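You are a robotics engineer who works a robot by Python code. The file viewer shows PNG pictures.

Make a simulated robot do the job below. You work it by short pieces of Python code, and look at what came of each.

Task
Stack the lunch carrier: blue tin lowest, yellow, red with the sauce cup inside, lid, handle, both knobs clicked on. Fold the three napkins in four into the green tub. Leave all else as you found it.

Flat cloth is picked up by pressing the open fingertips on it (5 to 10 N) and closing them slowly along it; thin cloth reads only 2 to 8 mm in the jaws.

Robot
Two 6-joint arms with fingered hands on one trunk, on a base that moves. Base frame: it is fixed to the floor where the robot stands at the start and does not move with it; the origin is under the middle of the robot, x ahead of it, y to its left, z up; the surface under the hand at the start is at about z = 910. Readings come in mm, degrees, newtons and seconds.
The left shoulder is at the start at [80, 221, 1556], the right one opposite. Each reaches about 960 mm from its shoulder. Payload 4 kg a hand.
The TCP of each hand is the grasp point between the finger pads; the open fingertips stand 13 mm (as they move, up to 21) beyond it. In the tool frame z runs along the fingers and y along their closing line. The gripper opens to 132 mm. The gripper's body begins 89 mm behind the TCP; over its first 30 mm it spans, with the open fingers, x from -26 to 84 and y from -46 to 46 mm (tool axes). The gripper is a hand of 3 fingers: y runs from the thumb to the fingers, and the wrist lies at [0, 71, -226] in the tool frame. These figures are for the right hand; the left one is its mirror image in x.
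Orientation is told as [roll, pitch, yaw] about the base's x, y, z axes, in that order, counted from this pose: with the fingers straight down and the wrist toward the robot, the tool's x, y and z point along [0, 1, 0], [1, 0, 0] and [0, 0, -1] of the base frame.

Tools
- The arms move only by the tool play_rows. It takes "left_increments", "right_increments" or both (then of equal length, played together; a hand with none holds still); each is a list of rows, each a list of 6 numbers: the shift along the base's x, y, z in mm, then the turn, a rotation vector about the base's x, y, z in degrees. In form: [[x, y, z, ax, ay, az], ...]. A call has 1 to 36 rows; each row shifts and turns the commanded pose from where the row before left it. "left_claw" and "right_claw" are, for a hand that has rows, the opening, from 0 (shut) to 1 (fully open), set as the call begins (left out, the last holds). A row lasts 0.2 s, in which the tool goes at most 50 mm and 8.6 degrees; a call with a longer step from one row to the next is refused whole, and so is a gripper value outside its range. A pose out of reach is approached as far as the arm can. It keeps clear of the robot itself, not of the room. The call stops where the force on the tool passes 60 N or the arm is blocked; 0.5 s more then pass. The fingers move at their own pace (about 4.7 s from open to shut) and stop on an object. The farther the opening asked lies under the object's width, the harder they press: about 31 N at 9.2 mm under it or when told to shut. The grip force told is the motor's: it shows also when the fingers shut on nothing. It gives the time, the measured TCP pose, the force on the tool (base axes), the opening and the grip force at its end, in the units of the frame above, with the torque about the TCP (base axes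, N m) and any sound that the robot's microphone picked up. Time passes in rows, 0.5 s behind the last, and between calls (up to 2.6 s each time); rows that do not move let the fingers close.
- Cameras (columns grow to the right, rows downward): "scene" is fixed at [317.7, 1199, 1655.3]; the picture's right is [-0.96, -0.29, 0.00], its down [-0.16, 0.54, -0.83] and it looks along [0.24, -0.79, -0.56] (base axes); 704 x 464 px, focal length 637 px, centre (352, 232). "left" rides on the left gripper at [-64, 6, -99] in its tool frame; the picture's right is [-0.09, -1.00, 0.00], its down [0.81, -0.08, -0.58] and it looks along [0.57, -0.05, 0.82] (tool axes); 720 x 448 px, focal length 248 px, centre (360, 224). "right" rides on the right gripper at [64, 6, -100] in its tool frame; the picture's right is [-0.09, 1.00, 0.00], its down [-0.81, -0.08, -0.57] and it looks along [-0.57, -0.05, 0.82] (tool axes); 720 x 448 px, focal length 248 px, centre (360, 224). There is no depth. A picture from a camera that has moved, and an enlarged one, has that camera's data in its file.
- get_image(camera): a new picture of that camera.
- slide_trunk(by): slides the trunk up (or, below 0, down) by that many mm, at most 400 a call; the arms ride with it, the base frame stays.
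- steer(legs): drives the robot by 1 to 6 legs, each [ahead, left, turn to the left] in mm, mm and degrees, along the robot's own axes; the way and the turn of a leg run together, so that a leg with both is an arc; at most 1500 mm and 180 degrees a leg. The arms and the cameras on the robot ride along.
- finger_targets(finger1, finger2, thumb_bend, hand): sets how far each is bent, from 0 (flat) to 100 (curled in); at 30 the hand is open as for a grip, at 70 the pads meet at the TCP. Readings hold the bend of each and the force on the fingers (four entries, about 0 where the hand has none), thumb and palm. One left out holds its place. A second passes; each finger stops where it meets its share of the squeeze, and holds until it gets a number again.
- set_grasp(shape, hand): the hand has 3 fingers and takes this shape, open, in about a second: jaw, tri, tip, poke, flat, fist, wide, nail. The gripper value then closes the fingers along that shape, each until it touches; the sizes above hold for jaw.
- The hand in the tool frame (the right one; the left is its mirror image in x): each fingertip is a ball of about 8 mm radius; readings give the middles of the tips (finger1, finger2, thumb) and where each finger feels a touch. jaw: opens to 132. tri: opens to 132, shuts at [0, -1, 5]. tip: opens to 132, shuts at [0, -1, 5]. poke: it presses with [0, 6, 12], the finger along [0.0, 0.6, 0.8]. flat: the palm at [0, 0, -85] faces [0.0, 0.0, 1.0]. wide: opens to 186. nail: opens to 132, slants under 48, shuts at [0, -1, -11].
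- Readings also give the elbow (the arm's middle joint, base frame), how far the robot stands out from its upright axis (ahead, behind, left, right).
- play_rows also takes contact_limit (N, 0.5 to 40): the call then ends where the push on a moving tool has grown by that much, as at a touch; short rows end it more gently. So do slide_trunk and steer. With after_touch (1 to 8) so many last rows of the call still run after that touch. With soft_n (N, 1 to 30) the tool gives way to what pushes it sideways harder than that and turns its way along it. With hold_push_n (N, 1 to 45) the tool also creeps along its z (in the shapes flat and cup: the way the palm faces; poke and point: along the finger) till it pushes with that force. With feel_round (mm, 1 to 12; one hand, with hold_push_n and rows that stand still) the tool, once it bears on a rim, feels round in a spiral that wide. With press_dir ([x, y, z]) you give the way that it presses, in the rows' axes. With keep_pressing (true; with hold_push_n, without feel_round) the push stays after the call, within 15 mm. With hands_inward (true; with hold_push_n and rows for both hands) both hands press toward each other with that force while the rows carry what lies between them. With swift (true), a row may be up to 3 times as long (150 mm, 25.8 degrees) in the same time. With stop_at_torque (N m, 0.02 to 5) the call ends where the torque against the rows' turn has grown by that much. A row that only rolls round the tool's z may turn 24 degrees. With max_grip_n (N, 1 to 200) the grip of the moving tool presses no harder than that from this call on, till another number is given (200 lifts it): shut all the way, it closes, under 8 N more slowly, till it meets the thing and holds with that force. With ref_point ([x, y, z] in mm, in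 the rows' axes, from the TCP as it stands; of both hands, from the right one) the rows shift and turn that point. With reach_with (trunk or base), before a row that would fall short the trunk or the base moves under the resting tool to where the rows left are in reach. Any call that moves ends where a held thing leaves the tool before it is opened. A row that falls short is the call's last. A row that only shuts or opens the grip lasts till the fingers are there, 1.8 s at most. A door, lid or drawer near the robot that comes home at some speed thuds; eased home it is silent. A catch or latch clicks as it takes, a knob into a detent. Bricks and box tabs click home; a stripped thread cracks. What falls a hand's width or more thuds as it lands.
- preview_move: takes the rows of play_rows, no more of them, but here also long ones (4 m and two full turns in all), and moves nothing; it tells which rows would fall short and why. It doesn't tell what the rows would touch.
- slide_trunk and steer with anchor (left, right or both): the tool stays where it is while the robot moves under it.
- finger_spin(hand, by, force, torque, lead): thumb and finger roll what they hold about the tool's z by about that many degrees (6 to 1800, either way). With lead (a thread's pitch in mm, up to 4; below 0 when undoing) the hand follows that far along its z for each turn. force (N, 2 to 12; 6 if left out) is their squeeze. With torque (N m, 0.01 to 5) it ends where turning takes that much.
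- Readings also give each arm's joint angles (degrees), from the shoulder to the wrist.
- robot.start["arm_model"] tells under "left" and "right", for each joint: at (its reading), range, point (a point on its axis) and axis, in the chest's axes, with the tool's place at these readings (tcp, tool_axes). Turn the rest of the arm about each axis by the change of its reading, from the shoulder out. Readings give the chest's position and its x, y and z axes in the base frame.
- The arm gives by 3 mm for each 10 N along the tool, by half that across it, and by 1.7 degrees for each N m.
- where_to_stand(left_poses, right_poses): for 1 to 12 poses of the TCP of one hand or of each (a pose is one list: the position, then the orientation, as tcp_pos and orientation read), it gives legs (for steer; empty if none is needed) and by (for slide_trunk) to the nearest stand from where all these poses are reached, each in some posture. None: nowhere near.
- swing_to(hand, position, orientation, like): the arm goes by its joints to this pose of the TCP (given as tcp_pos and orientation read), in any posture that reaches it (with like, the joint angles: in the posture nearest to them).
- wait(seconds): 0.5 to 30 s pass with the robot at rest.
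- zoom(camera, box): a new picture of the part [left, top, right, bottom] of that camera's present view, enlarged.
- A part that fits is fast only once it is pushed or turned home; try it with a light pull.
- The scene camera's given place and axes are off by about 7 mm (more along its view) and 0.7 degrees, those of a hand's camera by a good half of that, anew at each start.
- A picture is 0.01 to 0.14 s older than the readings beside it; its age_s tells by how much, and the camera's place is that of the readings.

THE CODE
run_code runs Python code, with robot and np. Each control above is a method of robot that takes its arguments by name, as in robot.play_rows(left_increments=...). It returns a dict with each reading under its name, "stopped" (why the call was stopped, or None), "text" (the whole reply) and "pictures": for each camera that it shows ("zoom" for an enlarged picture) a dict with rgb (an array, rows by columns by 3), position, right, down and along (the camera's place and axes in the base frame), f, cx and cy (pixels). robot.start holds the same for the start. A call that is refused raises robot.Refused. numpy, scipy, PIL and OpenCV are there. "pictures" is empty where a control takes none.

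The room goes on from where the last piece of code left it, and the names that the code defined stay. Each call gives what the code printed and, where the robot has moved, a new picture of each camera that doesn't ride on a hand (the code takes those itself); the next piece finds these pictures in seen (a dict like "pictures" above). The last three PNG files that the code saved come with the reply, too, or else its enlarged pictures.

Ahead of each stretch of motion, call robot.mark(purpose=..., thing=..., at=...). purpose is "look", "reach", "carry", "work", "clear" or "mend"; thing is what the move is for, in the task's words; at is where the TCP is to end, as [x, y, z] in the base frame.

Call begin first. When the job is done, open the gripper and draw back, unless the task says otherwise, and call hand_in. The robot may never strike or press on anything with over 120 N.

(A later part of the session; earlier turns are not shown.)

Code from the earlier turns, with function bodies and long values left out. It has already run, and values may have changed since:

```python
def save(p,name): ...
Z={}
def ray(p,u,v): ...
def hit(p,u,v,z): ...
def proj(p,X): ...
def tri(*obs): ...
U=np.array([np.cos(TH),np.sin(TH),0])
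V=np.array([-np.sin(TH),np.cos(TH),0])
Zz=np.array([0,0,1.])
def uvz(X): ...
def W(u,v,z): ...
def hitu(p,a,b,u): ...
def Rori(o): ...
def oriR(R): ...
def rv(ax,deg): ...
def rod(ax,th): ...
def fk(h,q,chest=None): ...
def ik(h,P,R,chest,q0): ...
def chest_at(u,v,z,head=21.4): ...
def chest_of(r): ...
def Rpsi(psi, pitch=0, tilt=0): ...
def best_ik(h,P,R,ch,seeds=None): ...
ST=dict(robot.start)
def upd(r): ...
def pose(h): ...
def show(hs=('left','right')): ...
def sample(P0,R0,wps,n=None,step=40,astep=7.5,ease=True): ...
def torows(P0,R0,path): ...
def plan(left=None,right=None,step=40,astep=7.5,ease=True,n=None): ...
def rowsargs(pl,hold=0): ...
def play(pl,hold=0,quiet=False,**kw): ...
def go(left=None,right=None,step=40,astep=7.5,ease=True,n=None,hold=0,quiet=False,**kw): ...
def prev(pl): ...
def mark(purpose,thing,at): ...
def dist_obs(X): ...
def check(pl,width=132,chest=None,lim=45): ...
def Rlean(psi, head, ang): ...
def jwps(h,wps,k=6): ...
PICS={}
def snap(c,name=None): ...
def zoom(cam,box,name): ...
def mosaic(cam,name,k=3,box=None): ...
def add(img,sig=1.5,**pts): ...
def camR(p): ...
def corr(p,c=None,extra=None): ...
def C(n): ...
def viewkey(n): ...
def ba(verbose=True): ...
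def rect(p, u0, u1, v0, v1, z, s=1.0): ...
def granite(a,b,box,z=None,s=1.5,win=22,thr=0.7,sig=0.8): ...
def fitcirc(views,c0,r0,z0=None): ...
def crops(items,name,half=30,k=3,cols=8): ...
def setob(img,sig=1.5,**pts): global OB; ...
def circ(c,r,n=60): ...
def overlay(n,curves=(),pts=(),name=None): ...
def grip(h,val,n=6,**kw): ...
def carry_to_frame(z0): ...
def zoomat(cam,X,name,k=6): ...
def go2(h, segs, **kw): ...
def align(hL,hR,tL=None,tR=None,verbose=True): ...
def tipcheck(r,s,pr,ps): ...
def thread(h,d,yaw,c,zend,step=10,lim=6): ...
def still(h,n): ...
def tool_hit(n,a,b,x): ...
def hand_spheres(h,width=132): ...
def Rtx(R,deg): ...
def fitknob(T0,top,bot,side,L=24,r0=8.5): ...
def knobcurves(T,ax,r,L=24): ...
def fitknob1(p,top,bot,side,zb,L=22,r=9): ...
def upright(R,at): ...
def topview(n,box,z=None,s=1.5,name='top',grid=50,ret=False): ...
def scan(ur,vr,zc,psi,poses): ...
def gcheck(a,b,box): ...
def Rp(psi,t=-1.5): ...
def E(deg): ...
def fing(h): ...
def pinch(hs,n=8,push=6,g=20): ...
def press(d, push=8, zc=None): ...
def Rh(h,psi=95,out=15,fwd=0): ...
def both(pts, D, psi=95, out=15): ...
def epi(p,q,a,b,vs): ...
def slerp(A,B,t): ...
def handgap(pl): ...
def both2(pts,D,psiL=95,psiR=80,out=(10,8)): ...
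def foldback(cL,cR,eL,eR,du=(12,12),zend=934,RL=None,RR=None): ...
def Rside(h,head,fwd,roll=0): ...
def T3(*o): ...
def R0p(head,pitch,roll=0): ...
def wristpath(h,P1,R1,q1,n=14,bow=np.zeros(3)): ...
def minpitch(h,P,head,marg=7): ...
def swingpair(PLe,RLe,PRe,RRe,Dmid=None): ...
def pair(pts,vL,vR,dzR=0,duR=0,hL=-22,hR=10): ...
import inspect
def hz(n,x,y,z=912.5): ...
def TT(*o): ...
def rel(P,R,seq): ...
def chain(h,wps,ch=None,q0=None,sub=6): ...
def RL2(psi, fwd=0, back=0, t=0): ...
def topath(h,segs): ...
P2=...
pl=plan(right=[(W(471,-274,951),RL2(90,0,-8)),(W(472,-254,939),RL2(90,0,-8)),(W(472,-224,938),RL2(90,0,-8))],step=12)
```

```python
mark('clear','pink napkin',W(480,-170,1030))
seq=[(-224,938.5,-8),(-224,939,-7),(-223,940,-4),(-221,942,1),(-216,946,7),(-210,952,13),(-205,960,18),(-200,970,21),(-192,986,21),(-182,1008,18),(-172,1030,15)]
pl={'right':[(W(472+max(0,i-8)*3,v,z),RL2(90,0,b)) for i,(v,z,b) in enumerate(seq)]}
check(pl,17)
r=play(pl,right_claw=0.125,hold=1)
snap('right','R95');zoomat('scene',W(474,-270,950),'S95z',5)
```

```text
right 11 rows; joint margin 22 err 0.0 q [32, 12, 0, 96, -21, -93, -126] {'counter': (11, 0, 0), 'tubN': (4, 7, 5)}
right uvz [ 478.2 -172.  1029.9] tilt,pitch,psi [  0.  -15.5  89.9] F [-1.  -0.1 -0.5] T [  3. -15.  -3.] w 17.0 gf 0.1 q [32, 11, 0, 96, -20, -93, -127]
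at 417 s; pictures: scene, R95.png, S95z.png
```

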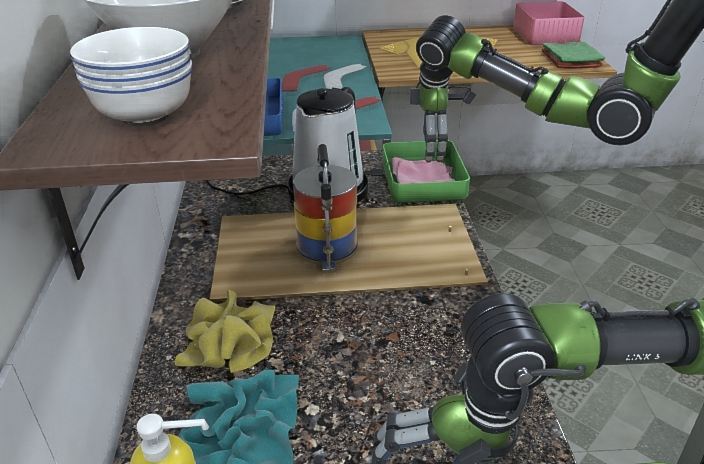

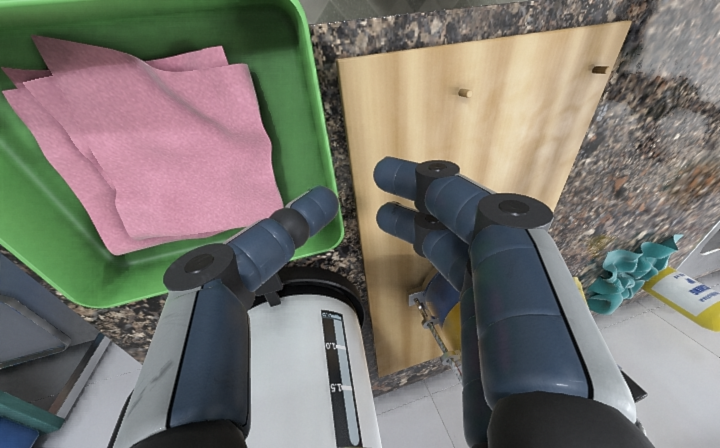

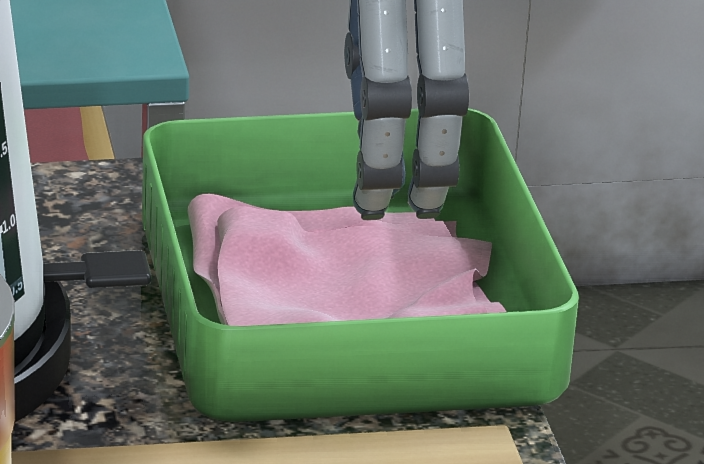

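```python
mosaic('right','R95m',3,(0,0,360,320))
topview('R95m',(380,570,-380,-160),z=920,s=3.5,name='top')
mosaic('left','L95m',4,(170,0,400,180));save(PICS['L95m'],'L95m.png')
zoom('scene',[170,355,320,464],'St');PICS['St']=Z['St']
```

```text
at 417 s; pictures: top.png, L95m.png, St.png
```

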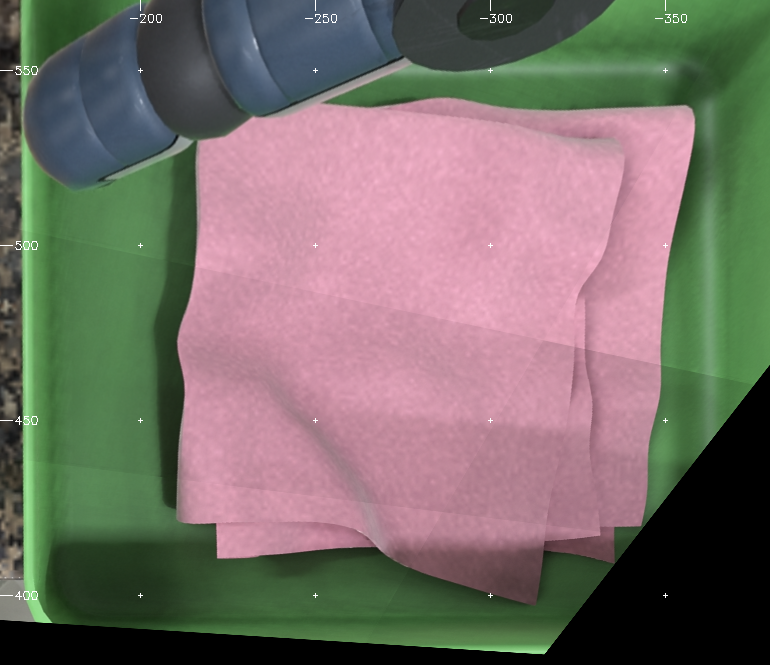

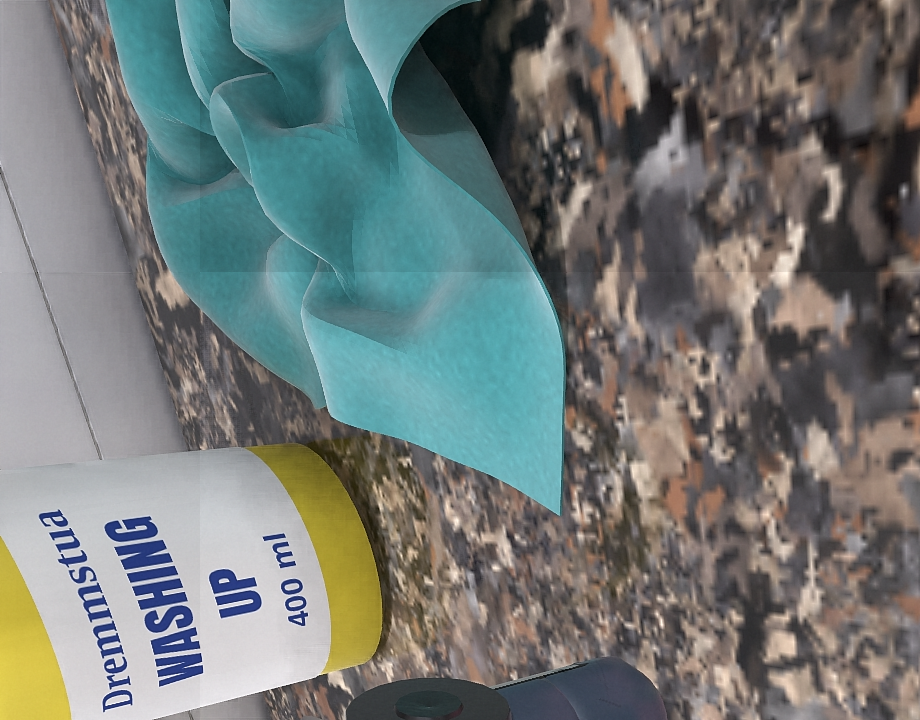

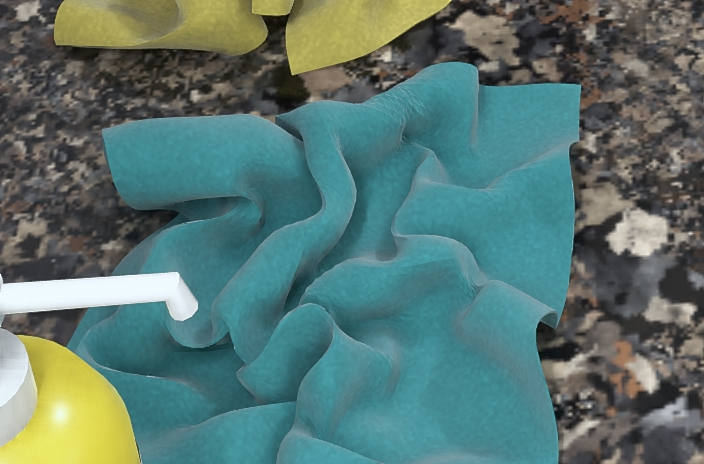

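```python
zoomat('right',W(830,420,930),'Rt',6)
def epi(nA,p,nB,zs=(912,920,930,940,950)):
    return [(z,tuple(np.round(proj(C(nB),hit(C(nA),*p,z))).astype(int).tolist())) for z in zs]
print('apex');TT(('L95m',392,112),('Ln',423,322))
for p in [(560,515),(563,350),(530,255),(480,205),(430,165),(392,112),(415,40),(478,2),(330,415),(440,448),(303,305),(320,260)]:
    print(p,[hz('L95m',*p,z)[:2].tolist() for z in (913,925,940)],epi('L95m',p,'Ln',(913,925,940)))
save(PICS['Ln'],'Ln.png')
```

```text
apex
[790.2 436.3 937.5] [0.2 0.2]
(560, 515) [[788.4, 514.8], [772.4, 512.9], [752.5, 510.5]] [(913, (523, 446)), (925, (515, 458)), (940, (505, 475))]
(563, 350) [[777.9, 479.4], [762.7, 480.1], [743.7, 481.0]] [(913, (511, 389)), (925, (504, 403)), (940, (494, 423))]
(530, 255) [[784.7, 460.5], [769.0, 462.6], [749.4, 465.2]] [(913, (493, 353)), (925, (486, 369)), (940, (477, 390))]
(480, 205) [[800.2, 449.1], [783.4, 452.0], [762.3, 455.8]] [(913, (472, 330)), (925, (466, 346)), (940, (457, 368))]
(430, 165) [[817.0, 439.0], [799.0, 442.7], [776.3, 447.4]] [(913, (451, 309)), (925, (446, 326)), (940, (438, 348))]
(392, 112) [[828.6, 427.0], [809.6, 431.7], [785.9, 437.4]] [(913, (434, 287)), (925, (429, 303)), (940, (423, 327))]
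(415, 40) [[814.0, 417.0], [796.2, 422.4], [773.8, 429.1]] [(913, (439, 269)), (925, (434, 286)), (940, (426, 311))]
(478, 2) [[789.3, 416.2], [773.3, 421.6], [753.3, 428.4]] [(913, (459, 268)), (925, (453, 287)), (940, (445, 313))]
(330, 415) [[894.1, 488.6], [870.2, 488.6], [840.5, 488.6]] [(913, (426, 379)), (925, (423, 391)), (940, (417, 408))]
(440, 448) [[836.9, 498.7], [817.3, 498.0], [792.8, 497.1]] [(913, (473, 407)), (925, (467, 419)), (940, (460, 436))]
(303, 305) [[894.2, 459.8], [870.4, 462.0], [840.6, 464.7]] [(913, (409, 335)), (925, (406, 349)), (940, (400, 368))]
(320, 260) [[878.3, 450.6], [855.6, 453.5], [827.3, 457.1]] [(913, (414, 322)), (925, (410, 337)), (940, (405, 357))]
at 417 s; pictures: Rt.png, Ln.png
```

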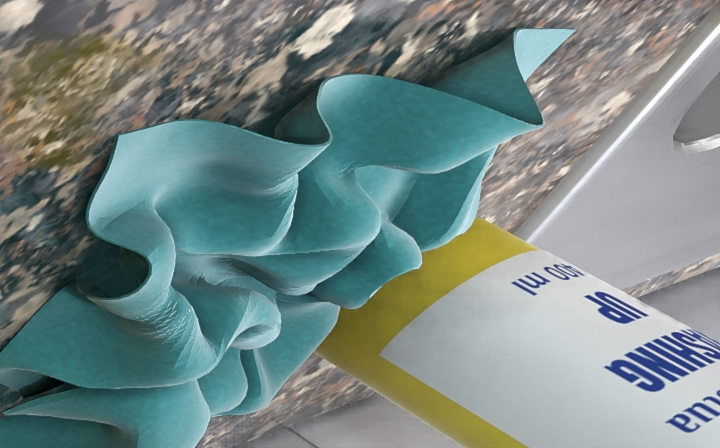

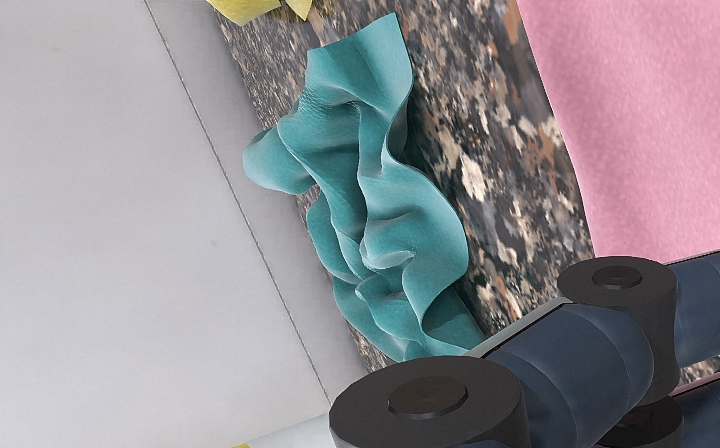

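```python
print('corner L');TT(('L95m',560,515),('Rt',574,29))
print('apex');TT(('L95m',392,112),('Ln',423,322),('Rt',541,125))
print('foot');TT(('L95m',555,310),('Rt',516,31))
print('corner R');TT(('Rt',118,136),('Ln',395,13),('St',581,84))
print('arch2');TT(('Rt',330,141),('Ln',386,140),('St',556,325))
print('side arch');TT(('Rt',148,268),('St',478,68))
for p in [(480,205),(430,165),(530,255)]: print(p,epi('L95m',p,'Rt',(913,920,927,934,940)))
# inner end of the tunnel
for p in [(440,70),(500,160),(530,250)]: print(p,hz('L95m',*p,913))
```

```text
corner L
[791.3 515.2 910.6] [0.2 0.2]
apex
[782.5 436.7 941.4] [1.6 2.3 1.1]
foot
[776.9 471.7 913.8] [0.5 0.5]
corner R
[768.2 306.6 911.5] [0.4 1.  1. ]
arch2
[782.6 378.7 916.7] [ 8.5 25.9 28.5]
side arch
[804.9 312.2 932.1] [1.7 1.7]
(480, 205) [(913, (419, 103)), (920, (467, 92)), (927, (518, 80)), (934, (571, 68)), (940, (618, 57))]
(430, 165) [(913, (367, 148)), (920, (415, 136)), (927, (466, 124)), (934, (520, 110)), (940, (568, 99))]
(530, 255) [(913, (473, 58)), (920, (521, 48)), (927, (571, 37)), (934, (624, 26)), (940, (670, 16))]
(440, 70) [806.6 423.7 913. ]
(500, 160) [790.2 442.4 913. ]
(530, 250) [784.4 459.5 913. ]
at 417 s; pictures: none, as the robot has not moved
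```

```python
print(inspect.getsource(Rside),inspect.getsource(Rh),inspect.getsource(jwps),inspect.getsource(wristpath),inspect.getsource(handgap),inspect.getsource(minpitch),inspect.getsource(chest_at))
def ax(R): return [np.round([R[:,i]@a for a in (U,V,Zz)],2).tolist() for i in range(3)]
print(ax(Rside('right',45,84)))
def thumbTCP(T,R,w): return T-R@np.array([0,-(w/2+8.5),4])
ch=chest_of(ST)
for dz in (0,-30,-60,-100):
    c2=(ch[0]+Zz*dz,ch[1]);print('dz',dz)
    wp=[(thumbTCP(W(755,455,925),R0p(-20,55),33),R0p(-20,55)),(thumbTCP(W(798,438,921),R0p(-20,55),33),R0p(-20,55)),(thumbTCP(W(803,497,935),R0p(-30,55),33),R0p(-30,55)),(W(700,470,1100),R0p(-30,58)),(W(600,420,1245),R0p(-25,80))]
    chain('left',wp,ch=c2)
```

```text
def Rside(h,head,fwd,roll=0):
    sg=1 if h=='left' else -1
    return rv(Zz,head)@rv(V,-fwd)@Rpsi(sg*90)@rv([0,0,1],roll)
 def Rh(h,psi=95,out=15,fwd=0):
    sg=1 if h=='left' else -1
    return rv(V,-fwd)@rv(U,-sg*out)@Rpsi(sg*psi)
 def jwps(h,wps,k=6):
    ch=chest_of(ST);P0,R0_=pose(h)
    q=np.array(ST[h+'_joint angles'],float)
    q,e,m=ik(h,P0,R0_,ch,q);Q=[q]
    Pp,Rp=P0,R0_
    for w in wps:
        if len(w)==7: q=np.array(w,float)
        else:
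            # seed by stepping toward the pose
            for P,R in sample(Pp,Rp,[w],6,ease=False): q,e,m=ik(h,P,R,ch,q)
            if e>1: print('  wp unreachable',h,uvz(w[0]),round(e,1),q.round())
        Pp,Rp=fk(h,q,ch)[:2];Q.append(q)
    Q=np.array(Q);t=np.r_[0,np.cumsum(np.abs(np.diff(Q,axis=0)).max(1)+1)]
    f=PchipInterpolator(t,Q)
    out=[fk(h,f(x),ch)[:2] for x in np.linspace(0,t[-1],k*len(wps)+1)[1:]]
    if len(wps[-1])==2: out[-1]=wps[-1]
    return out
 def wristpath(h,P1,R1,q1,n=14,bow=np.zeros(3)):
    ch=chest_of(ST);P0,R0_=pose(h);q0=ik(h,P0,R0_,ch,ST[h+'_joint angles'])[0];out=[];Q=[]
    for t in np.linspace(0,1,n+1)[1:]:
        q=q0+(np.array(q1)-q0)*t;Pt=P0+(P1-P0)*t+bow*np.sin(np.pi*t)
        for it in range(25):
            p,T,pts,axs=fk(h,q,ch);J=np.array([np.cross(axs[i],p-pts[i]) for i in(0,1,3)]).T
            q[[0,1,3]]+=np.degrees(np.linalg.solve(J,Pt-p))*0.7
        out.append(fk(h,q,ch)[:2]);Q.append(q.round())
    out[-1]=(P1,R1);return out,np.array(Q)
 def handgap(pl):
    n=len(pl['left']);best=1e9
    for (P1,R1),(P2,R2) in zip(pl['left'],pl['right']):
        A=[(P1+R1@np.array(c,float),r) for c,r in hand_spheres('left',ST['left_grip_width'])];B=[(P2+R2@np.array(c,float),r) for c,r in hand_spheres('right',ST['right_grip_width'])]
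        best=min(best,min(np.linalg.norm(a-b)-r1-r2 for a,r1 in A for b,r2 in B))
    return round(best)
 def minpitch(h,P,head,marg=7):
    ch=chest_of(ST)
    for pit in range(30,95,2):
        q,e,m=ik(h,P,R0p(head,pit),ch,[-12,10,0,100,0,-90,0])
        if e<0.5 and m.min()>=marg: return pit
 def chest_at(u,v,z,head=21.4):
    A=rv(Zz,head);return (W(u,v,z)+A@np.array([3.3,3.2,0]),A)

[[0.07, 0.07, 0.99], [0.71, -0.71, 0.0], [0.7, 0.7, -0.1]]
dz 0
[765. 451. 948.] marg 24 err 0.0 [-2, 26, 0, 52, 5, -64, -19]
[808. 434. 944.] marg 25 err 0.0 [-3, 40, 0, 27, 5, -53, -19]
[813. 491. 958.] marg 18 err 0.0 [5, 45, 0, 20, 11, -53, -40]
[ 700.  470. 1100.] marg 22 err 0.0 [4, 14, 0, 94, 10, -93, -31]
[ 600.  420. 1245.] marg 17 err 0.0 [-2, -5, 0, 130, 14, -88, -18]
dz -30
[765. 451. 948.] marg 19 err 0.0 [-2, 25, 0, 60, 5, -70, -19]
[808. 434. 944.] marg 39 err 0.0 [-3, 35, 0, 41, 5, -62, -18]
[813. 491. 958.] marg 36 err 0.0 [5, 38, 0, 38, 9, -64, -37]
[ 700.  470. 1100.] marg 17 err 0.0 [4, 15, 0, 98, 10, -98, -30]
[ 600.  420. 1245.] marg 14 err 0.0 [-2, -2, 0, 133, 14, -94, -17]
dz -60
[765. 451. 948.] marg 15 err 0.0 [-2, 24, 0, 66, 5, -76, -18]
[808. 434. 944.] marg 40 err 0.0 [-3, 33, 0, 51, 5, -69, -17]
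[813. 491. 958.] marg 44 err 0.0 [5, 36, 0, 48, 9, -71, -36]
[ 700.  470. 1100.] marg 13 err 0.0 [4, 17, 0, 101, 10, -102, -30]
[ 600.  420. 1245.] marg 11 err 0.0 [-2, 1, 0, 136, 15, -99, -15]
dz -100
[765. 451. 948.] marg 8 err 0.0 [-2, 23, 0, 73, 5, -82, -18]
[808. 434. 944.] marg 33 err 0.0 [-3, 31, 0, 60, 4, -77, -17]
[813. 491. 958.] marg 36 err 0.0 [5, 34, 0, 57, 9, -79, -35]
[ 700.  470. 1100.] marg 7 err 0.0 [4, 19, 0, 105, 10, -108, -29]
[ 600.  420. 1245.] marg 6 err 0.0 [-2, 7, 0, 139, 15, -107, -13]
at 417 s; pictures: none, as the robot has not moved
```

```python
ch=chest_of(ST)
for P,hd in [(W(490,260,1020),45),(W(590,370,1020),45),(W(590,370,1020),70),(W(590,370,1020),20)]:
    b=best_ik('right',P,Rside('right',hd,84),ch,seeds=[[-20,10,0,80,a,bb,c] for a in(-60,0,60) for bb in (-60,) for c in (-100,0,100)]);print(hd,b and (round(b[0]),b[1].round()))
PW,RW=W(500,255,1020),Rside('right',45,84)
q1=best_ik('right',PW,RW,ch,seeds=[[-20,10,0,80,a,bb,c] for a in(-60,0,60) for bb in (-60,) for c in (-100,0,100)])[1]
wp,Q=wristpath('right',PW,RW,q1,n=14,bow=U*10+Zz*15);print(Q[[0,3,6,9,13]])
pr=plan(right=wp,step=40,astep=8.2)
check(pr,17);print(len(pr['right']))
```

```text
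45 (26, array([  5., -10.,   0.,  82.,  85., -89., -14.]))
45 (42, array([-13.,   7.,   0.,  64.,  91., -73., -15.]))
70 (16, array([ -7.,  27.,   0.,  33.,  79., -99., -27.]))
20 (57, array([-26.,  -2.,   0.,  74., 107., -36., -21.]))
[[  33.    7.    0.  101.  -13.  -93. -118.]
 [  35.   -3.    0.  108.   10.  -92.  -94.]
 [  33.  -10.    0.  105.   32.  -92.  -70.]
 [  24.  -12.    0.   96.   55.  -91.  -46.]
 [   6.   -9.    0.   81.   85.  -90.  -14.]]
right 22 rows; joint margin 22 err 0.0 q [6, -9, 0, 81, 85, -90, -14] {}
22
at 417 s; pictures: none, as the robot has not moved
```

```python
def curve3(nA,ptsA,nB,polyB,z0=905,z1=975):
    polyB=np.array(polyB,float);seg=np.concatenate([np.linspace(a,b,30) for a,b in zip(polyB[:-1],polyB[1:])])
    for p in ptsA:
        best=min((np.min(np.linalg.norm(seg-np.array(proj(C(nB),hit(C(nA),*p,z))[:2]),axis=1)),z) for z in np.arange(z0,z1,0.5))
        print(p,hz(nA,*p,best[1]),'px',round(best[0],1))
eR=[(574,29),(516,31),(517,60),(528,95),(541,123),(500,108),(440,87),(390,77),(345,74),(325,82),(318,100),(324,125),(330,141),(310,145),(270,137),(220,122),(180,121),(118,136)]
curve3('Ln',[(450,346),(428,333),(423,322),(430,303),(447,287),(466,270),(468,240),(455,208),(430,178),(400,162),(386,145),(392,120),(406,98),(413,75),(406,45),(395,13)],'Rt',eR)
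```

```text
(450, 346) [782.4 449.5 932.5] px 0.5
(428, 333) [782.2 440.3 940. ] px 0.4
(423, 322) [780.2 434.4 941. ] px 0.7
(430, 303) [775.9 426.3 936.5] px 1.4
(447, 287) [739.3 416.  940.5] px 1.0
(466, 270) [777.1 416.3 915. ] px 0.5
(468, 240) [776.6 403.2 909.5] px 0.2
(455, 208) [770.5 387.6 913. ] px 1.8
(430, 178) [753.9 372.8 926. ] px 0.5
(400, 162) [778.  364.5 926.5] px 1.1
(386, 145) [769.  357.2 933. ] px 0.4
(392, 120) [770.4 347.8 926.5] px 0.6
(406, 98) [769.6 339.9 918. ] px 1.5
(413, 75) [770.4 331.2 911.5] px 0.5
(406, 45) [771.9 319.3 909.5] px 0.6
(395, 13) [768.5 307.5 911. ] px 0.2
at 417 s; pictures: none, as the robot has not moved
```

```python
mark('reach','teal napkin',W(802,425,944))
RLh=R0p(-27,55)
A=thumbTCP(W(752,451,925),RLh,33);B=thumbTCP(W(793,430,922.5),RLh,33)
P0,R0_=pose('left')
l1=sample(P0,R0_,[(W(715,485,968),R0p(-22,50)),(A,RLh)],14,ease=True)
l2=sample(A,RLh,[(B,RLh)],8,ease=True)
pl={'left':l1+l2,'right':pr['right']}
check(pl,33);print(handgap(pl));prev(pl)
r=play(pl,right_claw=0.25,left_claw=0.25)
snap('left','L96');zoomat('right',W(800,430,935),'R96z',4);zoomat('scene',W(820,400,935),'S96z',4)
```

```text
left 22 rows; joint margin 21 err 0.0 q [-2, 40, 0, 27, 8, -53, -28] {'counter': (2, 21, 10)}
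right 22 rows; joint margin 22 err 0.0 q [6, -9, 0, 81, 85, -90, -14] {}
210
every row is in reach
left fingertips at the last pose, as now bent (base frame): [[609.0, 676.0, 962.0], [611.0, 700.0, 962.0], [581.0, 691.0, 922.0]]
right fingertips at the last pose, as now bent (base frame): [[390.0, 420.0, 1032.0], [389.0, 417.0, 1008.0], [358.0, 430.0, 1020.0]]
left uvz [803.1 425.9 944.6] tilt,pitch,psi [ -0. -55. -27.] F [-5.6  1.   3.6] T [  3. -19.   6.] w 33.8 gf 0.0 q [-3, 38, 0, 31, 7, -56, -27]
right uvz [ 500.5  254.6 1020.4] tilt,pitch,psi [ 83.9   0.  -44.5] F [-6.5 -2.8 -5.8] T [ 67. -69. -85.] w 32.8 gf 0.1 q [6, -9, 0, 81, 85, -91, -14]
at 423 s; pictures: scene, L96.png, R96z.png, S96z.png
```

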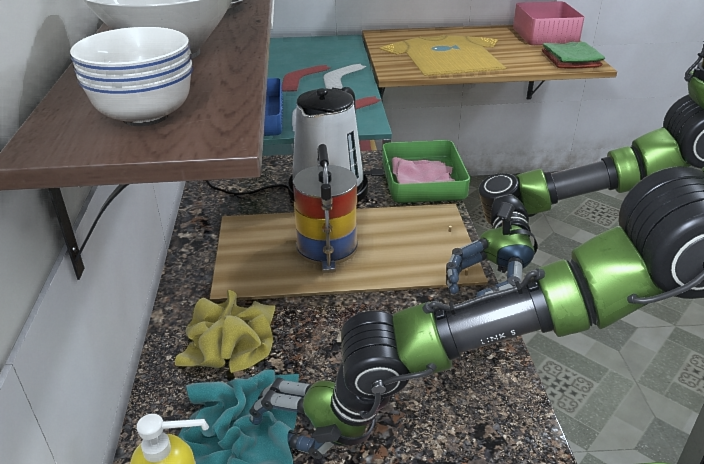

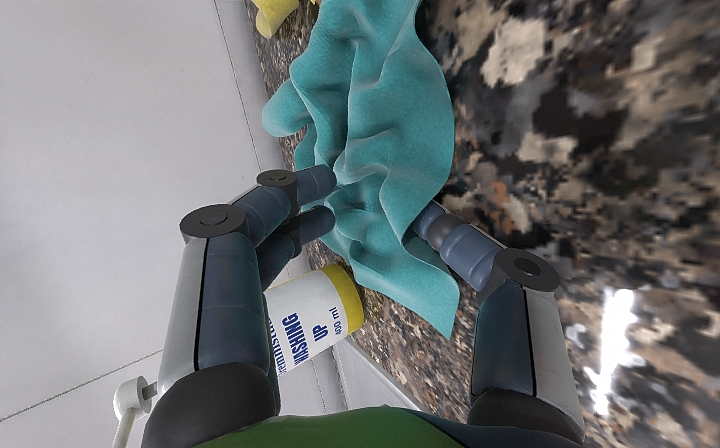

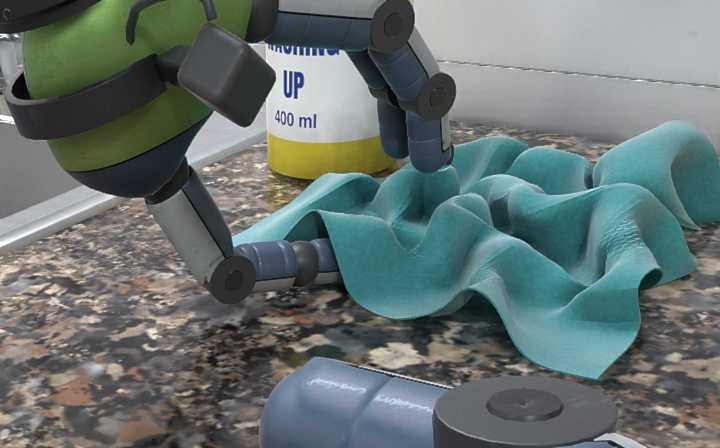

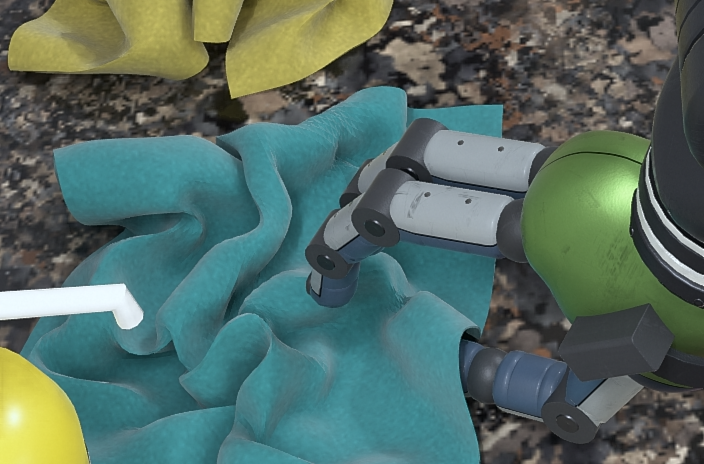

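```python
grip('left',0,n=7,max_grip_n=10);fing('left')
snap('left','L97');zoomat('right',W(800,430,935),'R97z',4)
```

```text
left uvz [803.  425.9 944.7] tilt,pitch,psi [  0.1 -55.  -27. ] F [-5.9  1.1  3.7] T [  3. -20.   6.] w 0.0 gf 9.8 q [-3, 38, 0, 31, 7, -56, -27]
left ff [0.0, 0.0, 0.0, 0.0, 0.0, 0.0] tips [[-12.5, 5.9, 5.4], [11.5, 5.0, 6.6], [0.8, -3.9, 5.0]] touch [[-8.2, 10.4, 3.9], [7.4, 9.1, 3.9], [-0.4, -3.9, 4.2]]
at 426 s; pictures: scene, L97.png, R97z.png
```

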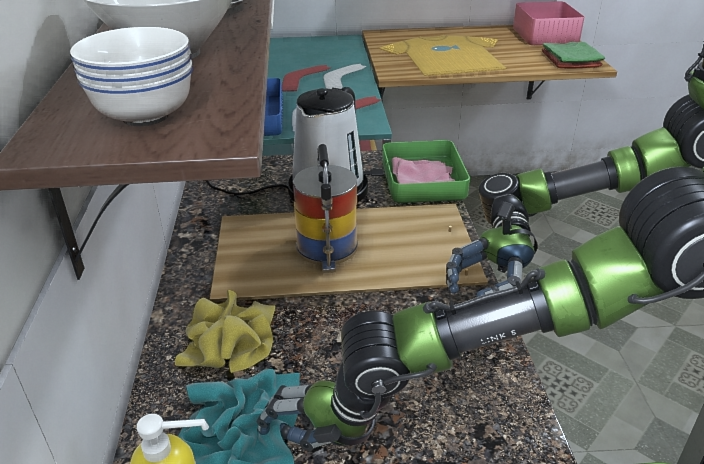

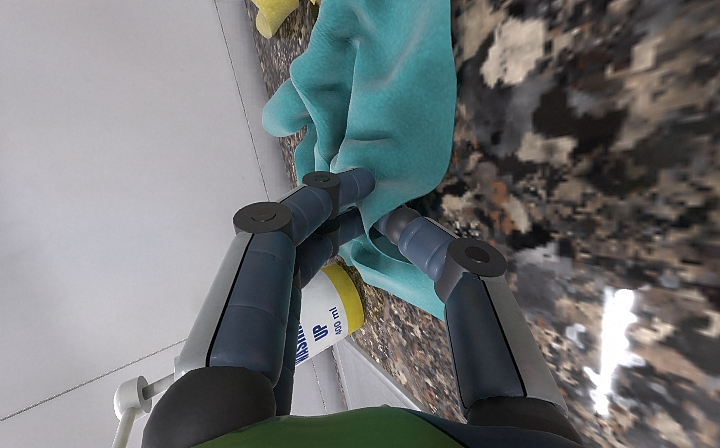

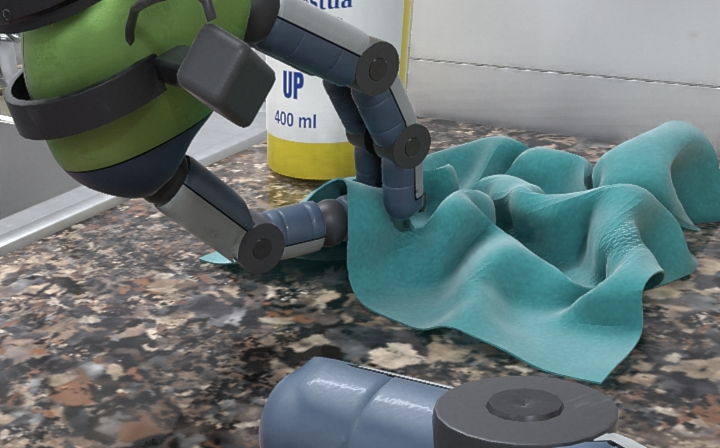

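```python
mark('carry','teal napkin',W(620,430,1180))
pl=plan(left=[(W(770,432,990),R0p(-24,55)),(W(690,435,1090),R0p(-18,58)),(W(620,430,1180),R0p(-12,64))],step=28)
check(pl,0);prev(pl)
r=play(pl,hold=3)
snap('left','L98');snap('right','R98');zoomat('scene',W(640,420,1040),'S98z',2)
```

```text
left 12 rows; joint margin 16 err 0.0 q [-9, 1, 0, 122, 1, -99, -2] {'counter': (25, 0, 12)}
every row is in reach
left fingertips at the last pose, as now bent (base frame): [[430.0, 616.0, 1183.0], [427.0, 640.0, 1182.0], [423.0, 627.0, 1174.0]]
left uvz [ 619.9  430.2 1180.5] tilt,pitch,psi [ -0.2 -64.  -11.9] F [-5.8  1.9  3.3] T [-10.  -1. -20.] w 0.0 gf 10.0 q [-9, 1, 0, 122, 1, -99, -2]
at 429 s; pictures: scene, L98.png, R98.png, S98z.png
```

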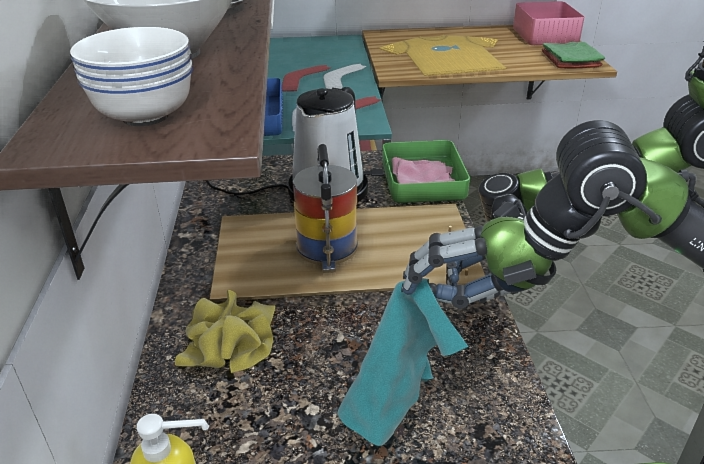

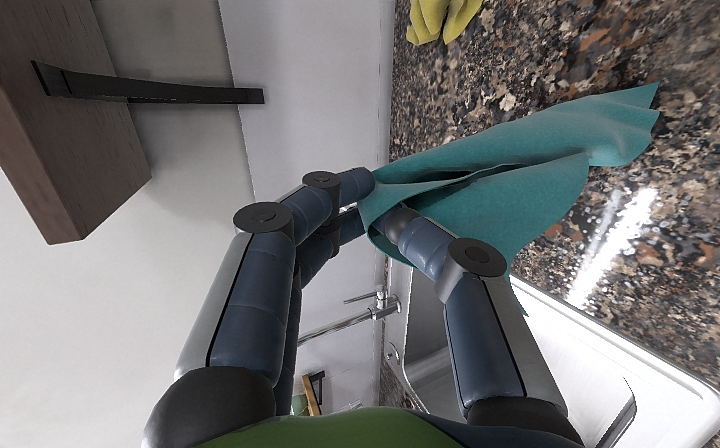

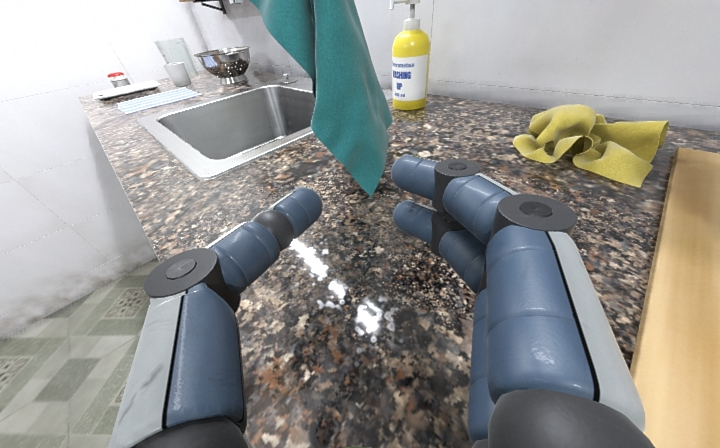

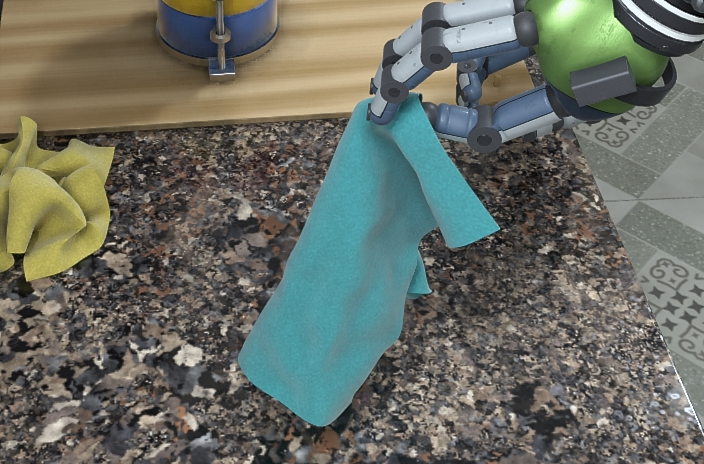

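```python
mosaic('left','L98m',3,(340,50,700,330));save(PICS['L98m'],'L98m.png')
mosaic('right','R98m',4,(230,0,430,210));save(PICS['R98m'],'R98m.png')
zoom('scene',[330,270,490,455],'S98y');PICS['S98y']=Z['S98y']
```

```text
at 431 s; pictures: L98m.png, R98m.png, S98y.png
```

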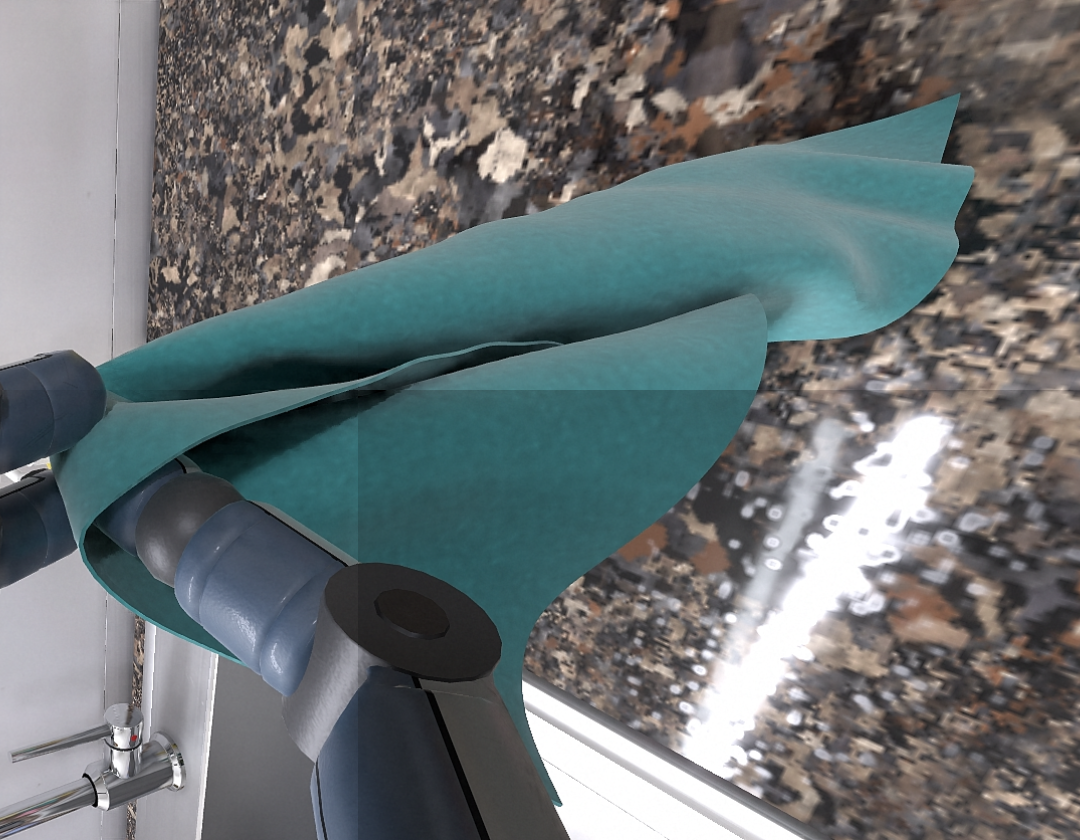

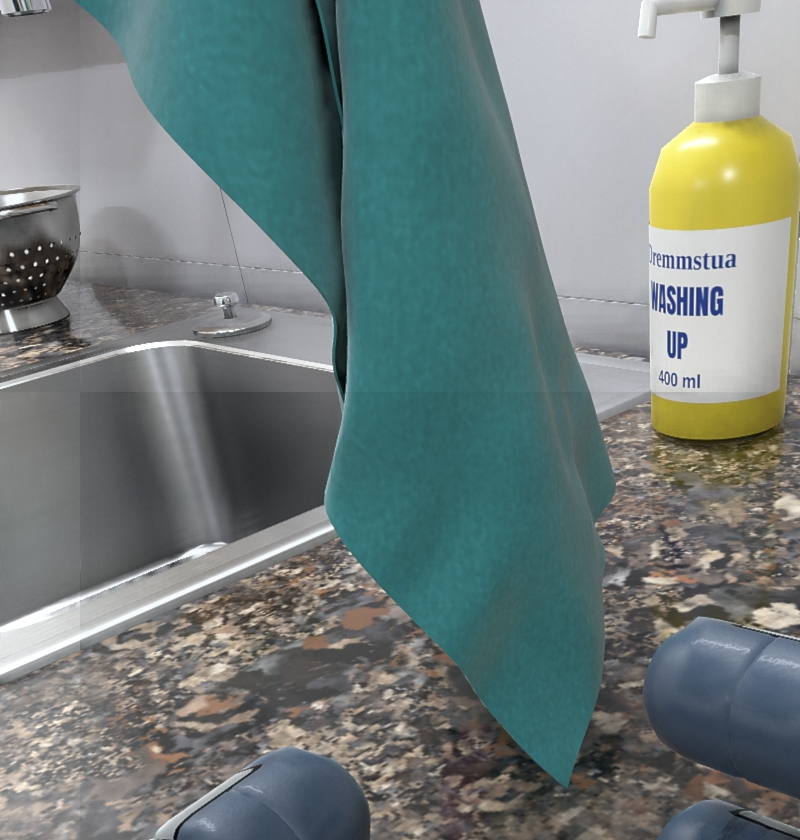

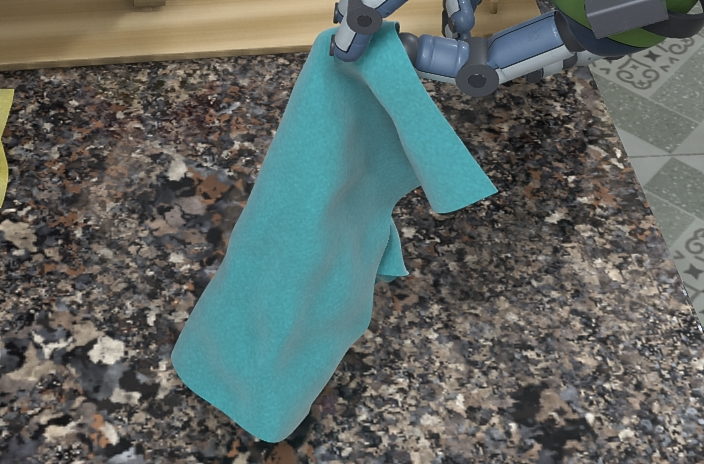

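```python
FR=TT(('L98m',960,93),('R98m',569,786))
print('L');TT(('L98m',560,805),('S98y',497,191))
print(epi('S98y',(408,275),'R98m',(920,940,960,980,1000,1020)),epi('S98y',(408,275),'L98m',(920,940,960,980,1000,1020)))
print('side edge');curve3('R98m',[(520,735),(465,675),(400,600),(327,505)],'L98m',[(960,93),(943,160),(973,170),(957,215),(958,245),(920,300),(860,337),(770,341)],905,1060)
print('far edge');curve3('R98m',[(590,715),(603,660),(603,550)],'L98m',[(960,93),(790,143),(700,160),(600,195)],905,1060)
```

```text
[617.2 364.  912.6] [0.8 0.8]
L
[ 563.4  477.4 1123. ] [0.8 0.8]
[(920, (500, 883)), (940, (457, 788)), (960, (413, 694)), (980, (369, 598)), (1000, (325, 503)), (1020, (281, 407))] [(920, (1349, -65)), (940, (1226, 36)), (960, (1109, 134)), (980, (996, 227)), (1000, (887, 317)), (1020, (782, 404))]
side edge
(520, 735) [609.5 374.  931.5] px 0.9
(465, 675) [599.  382.4 953.5] px 1.3
(400, 600) [612.8 425.9 959. ] px 0.7
(327, 505) [ 580.4  403.8 1003. ] px 0.4
far edge
(590, 715) [639.5 373.6 923.5] px 1.0
(603, 660) [651.4 377.9 936. ] px 0.8
(603, 550) [662.  385.6 966. ] px 1.5
at 431 s; pictures: none, as the robot has not moved
```

```python
print('side');curve3('S98y',[(485,197),(470,203),(455,209),(440,212),(428,198),(420,186),(400,200),(390,222)],'L98m',[(560,805),(545,770),(530,720),(522,660),(528,630),(545,605),(590,565),(640,530),(700,482),(740,440),(762,385),(767,330),(755,295)],1040,1200)
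print('near');curve3('L98m',[(82,550),(110,598),(170,630),(240,662)],'S98y',[(497,191),(475,158),(450,120),(420,75),(398,35),(398,22)],1100,1200)
```

```text
side
(485, 197) [ 569.   475.9 1118.5] px 0.8
(470, 203) [ 575.1  473.7 1113. ] px 1.4
(455, 209) [ 581.1  471.1 1107. ] px 0.4
(440, 212) [ 586.7  466.  1100.5] px 1.0
(428, 198) [ 580.4  418.6 1062. ] px 1.3
(420, 186) [ 582.8  409.8 1062. ] px 1.7
(400, 200) [ 591.6  405.4 1048.5] px 4.1
(390, 222) [ 597.6  412.3 1040. ] px 34.5
near
(82, 550) [ 606.5  436.5 1187.5] px 0.3
(110, 598) [ 604.5  444.9 1183.5] px 1.1
(170, 630) [ 599.2  450.1 1175.5] px 0.6
(240, 662) [ 593.   455.3 1166. ] px 0.5
at 431 s; pictures: none, as the robot has not moved
```

```python
PL0,RL0=pose('left')
Lc=W(563.4,477.4,1123);av=U*.522-V*.388+Zz*.758;bv=U*.717-V*.255-Zz*.648
Lt=RL0.T@(Lc-PL0);at=RL0.T@av;bt=RL0.T@bv
def gap(PL,RL,wl,PR,RR,wr):
    A=[(PL+RL@np.array(c,float),r,i) for i,(c,r) in enumerate(hand_spheres('left',wl))];B=[(PR+RR@np.array(c,float),r,i) for i,(c,r) in enumerate(hand_spheres('right',wr))]
    return min((round(np.linalg.norm(a-b)-r1-r2),i,j) for a,r1,i in A for b,r2,j in B)
def segd(a0,a1,b0,b1):
    t=np.linspace(0,1,15)[:,None];A=a0+(a1-a0)*t;B=b0+(b1-b0)*t
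    return np.linalg.norm(A[:,None]-B[None],axis=2).min()
ch=chest_of(ST);qL0=ST['left_joint angles'];qR0=ST['right_joint angles']
for hL in (25,40,55):
  for vL in (400,460):
    PL=W(630,vL,1185);RL=R0p(hL,64);qL,eL,mL=ik('left',PL,RL,ch,qL0)
    G=PL+RL@(Lt+14*at+14*bt)
    for dh in (0,-20):
      for fwd in (95,115):
        RR=Rside('right',hL-15+dh,fwd);qR,eR_,mR=ik('right',G,RR,ch,qR0)
        pL=fk('left',qL,ch)[2];pR=fk('right',qR,ch)[2]
        print(hL,vL,dh,fwd,'mL',round(mL.min()),round(eL),'mR',round(mR.min()),round(eR_),'gap',gap(PL,RL,0,G,RR,28),'arms',round(segd(pL[3],pL[5],pR[3],pR[5])),np.round(uvz(G)))
```

```text
25 400 0 95 mL 9 0 mR 32 0 gap (6, 12, 6) arms 196 [ 576.  407. 1129.]
25 400 0 115 mL 9 0 mR 6 0 gap (7, 12, 5) arms 246 [ 576.  407. 1129.]
25 400 -20 95 mL 9 0 mR 56 0 gap (6, 12, 5) arms 155 [ 576.  407. 1129.]
25 400 -20 115 mL 9 0 mR 0 187 gap (6, 12, 5) arms 225 [ 576.  407. 1129.]
25 460 0 95 mL 11 0 mR 5 0 gap (6, 12, 6) arms 185 [ 576.  467. 1129.]
25 460 0 115 mL 11 0 mR 0 18 gap (7, 12, 5) arms 231 [ 576.  467. 1129.]
25 460 -20 95 mL 11 0 mR 51 0 gap (6, 12, 5) arms 142 [ 576.  467. 1129.]
25 460 -20 115 mL 11 0 mR 0 216 gap (6, 12, 5) arms 204 [ 576.  467. 1129.]
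40 400 0 95 mL 6 0 mR 58 0 gap (6, 12, 6) arms 220 [ 576.  393. 1129.]
40 400 0 115 mL 6 0 mR 32 0 gap (7, 12, 5) arms 262 [ 576.  393. 1129.]
40 400 -20 95 mL 6 0 mR 9 0 gap (6, 12, 5) arms 180 [ 576.  393. 1129.]
40 400 -20 115 mL 6 0 mR 0 11 gap (6, 12, 5) arms 233 [ 576.  393. 1129.]
40 460 0 95 mL 7 0 mR 56 0 gap (6, 12, 6) arms 210 [ 576.  453. 1129.]
40 460 0 115 mL 7 0 mR 25 0 gap (7, 12, 5) arms 251 [ 576.  453. 1129.]
40 460 -20 95 mL 7 0 mR 0 116 gap (6, 12, 5) arms 172 [ 576.  453. 1129.]
40 460 -20 115 mL 7 0 mR 0 60 gap (6, 12, 5) arms 217 [ 576.  453. 1129.]
55 400 0 95 mL 3 0 mR 50 0 gap (6, 12, 6) arms 240 [ 579.  379. 1129.]
55 400 0 115 mL 3 0 mR 39 0 gap (7, 12, 5) arms 270 [ 579.  379. 1129.]
55 400 -20 95 mL 3 0 mR 57 0 gap (6, 12, 5) arms 210 [ 579.  379. 1129.]
55 400 -20 115 mL 3 0 mR 28 0 gap (6, 12, 5) arms 257 [ 579.  379. 1129.]
55 460 0 95 mL 3 0 mR 58 0 gap (6, 12, 6) arms 232 [ 579.  439. 1129.]
55 460 0 115 mL 3 0 mR 42 0 gap (7, 12, 5) arms 261 [ 579.  439. 1129.]
55 460 -20 95 mL 3 0 mR 51 0 gap (6, 12, 5) arms 195 [ 579.  439. 1129.]
55 460 -20 115 mL 3 0 mR 20 0 gap (6, 12, 5) arms 242 [ 579.  439. 1129.]
at 431 s; pictures: none, as the robot has not moved
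```

```python
PL=W(632,420,1195);RL=R0p(40,67)
G=PL+RL@(Lt+14*at+14*bt);RR=Rside('right',25,102)
PRE=G-RR[:,2]*75-Zz*8
mark('reach','teal napkin',G)
pl=plan(left=[(PL,RL)],right=[(W(490,330,1070),Rside('right',36,94)),(PRE,RR)],step=26,astep=5.5)
check(pl,28);print(handgap(pl));prev(pl)
r=play(pl,right_claw=0.21,hold=3)
snap('left','L99');snap('right','R99');zoomat('scene',W(600,420,1100),'S99z',2.5)
```

```text
left 11 rows; joint margin 7 err 0.0 q [-28, 15, 0, 105, -26, -108, 58] {}
right 11 rows; joint margin 26 err 0.0 q [-31, -11, 0, 87, 122, -42, -41] {}
55
every row is in reach
left fingertips at the last pose, as now bent (base frame): [[450.0, 623.0, 1198.0], [429.0, 634.0, 1197.0], [437.0, 624.0, 1189.0]]
right fingertips at the last pose, as now bent (base frame): [[357.0, 530.0, 1126.0], [360.0, 533.0, 1102.0], [322.0, 565.0, 1114.0]]
left uvz [ 632.7  420.2 1194.3] tilt,pitch,psi [  0.1 -66.9  39.9] F [-1.8  0.7  3. ] T [-35.  22. -33.] w 0.0 gf 9.8 q [-29, 15, 0, 106, -26, -108, 58]
right uvz [ 513.7  383.5 1113.2] tilt,pitch,psi [102.2   0.  -65.1] F [-7.5 -3.5 -5.9] T [ 26. -54. -51.] w 27.0 gf 0.0 q [-32, -12, 0, 88, 122, -42, -42]
at 435 s; pictures: scene, L99.png, R99.png, S99z.png
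```

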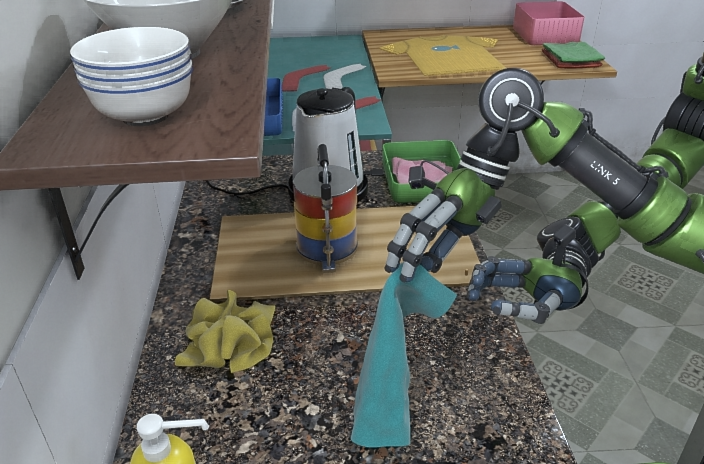

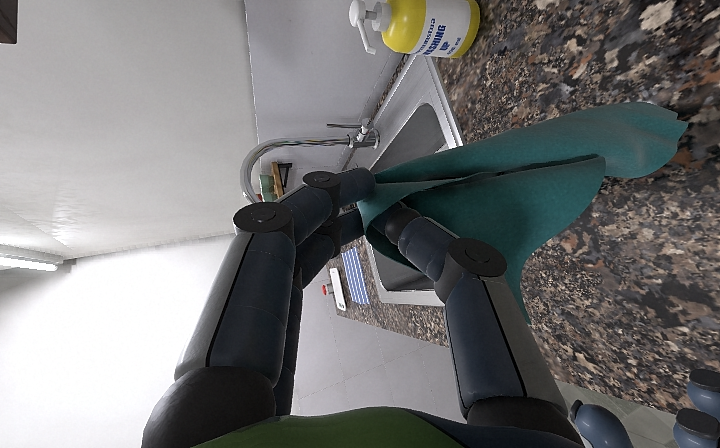

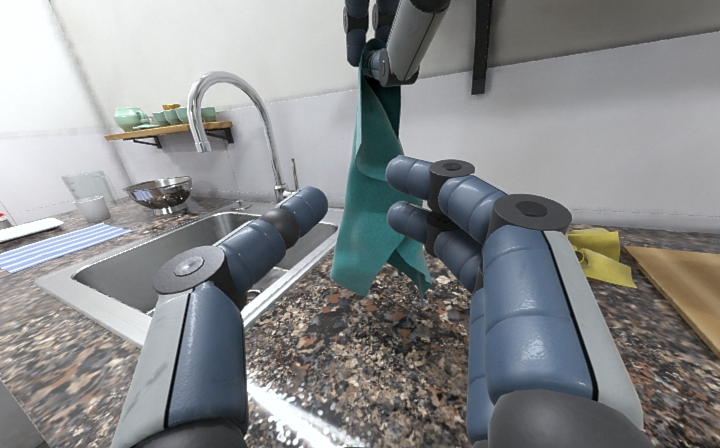

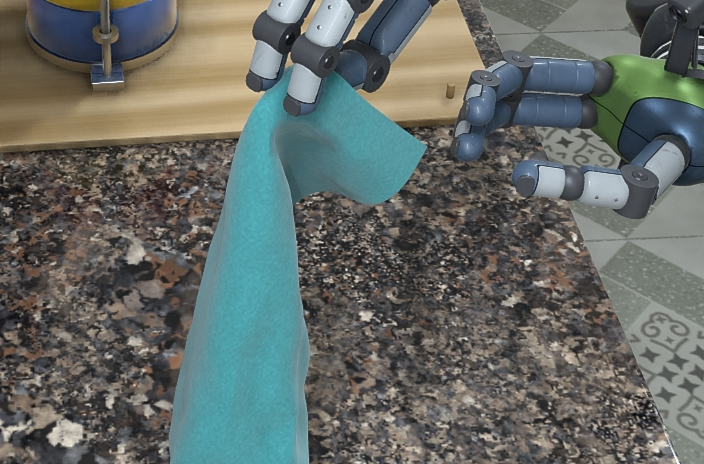

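```python
mosaic('right','R99m',5,(300,20,460,220));save(PICS['R99m'],'R99m.png')
zoomat('scene',W(575,415,1140),'S99y',6)
PLn,RLn=pose('left');Lp=PLn+RLn@Lt;print(uvz(Lp),proj(C('R99m'),Lp),proj(C('S99y'),Lp))
```

```text
[ 563.   406.7 1133.7] [287.2 639.3] [399.3 224. ]
at 435 s; pictures: R99m.png, S99y.png
```

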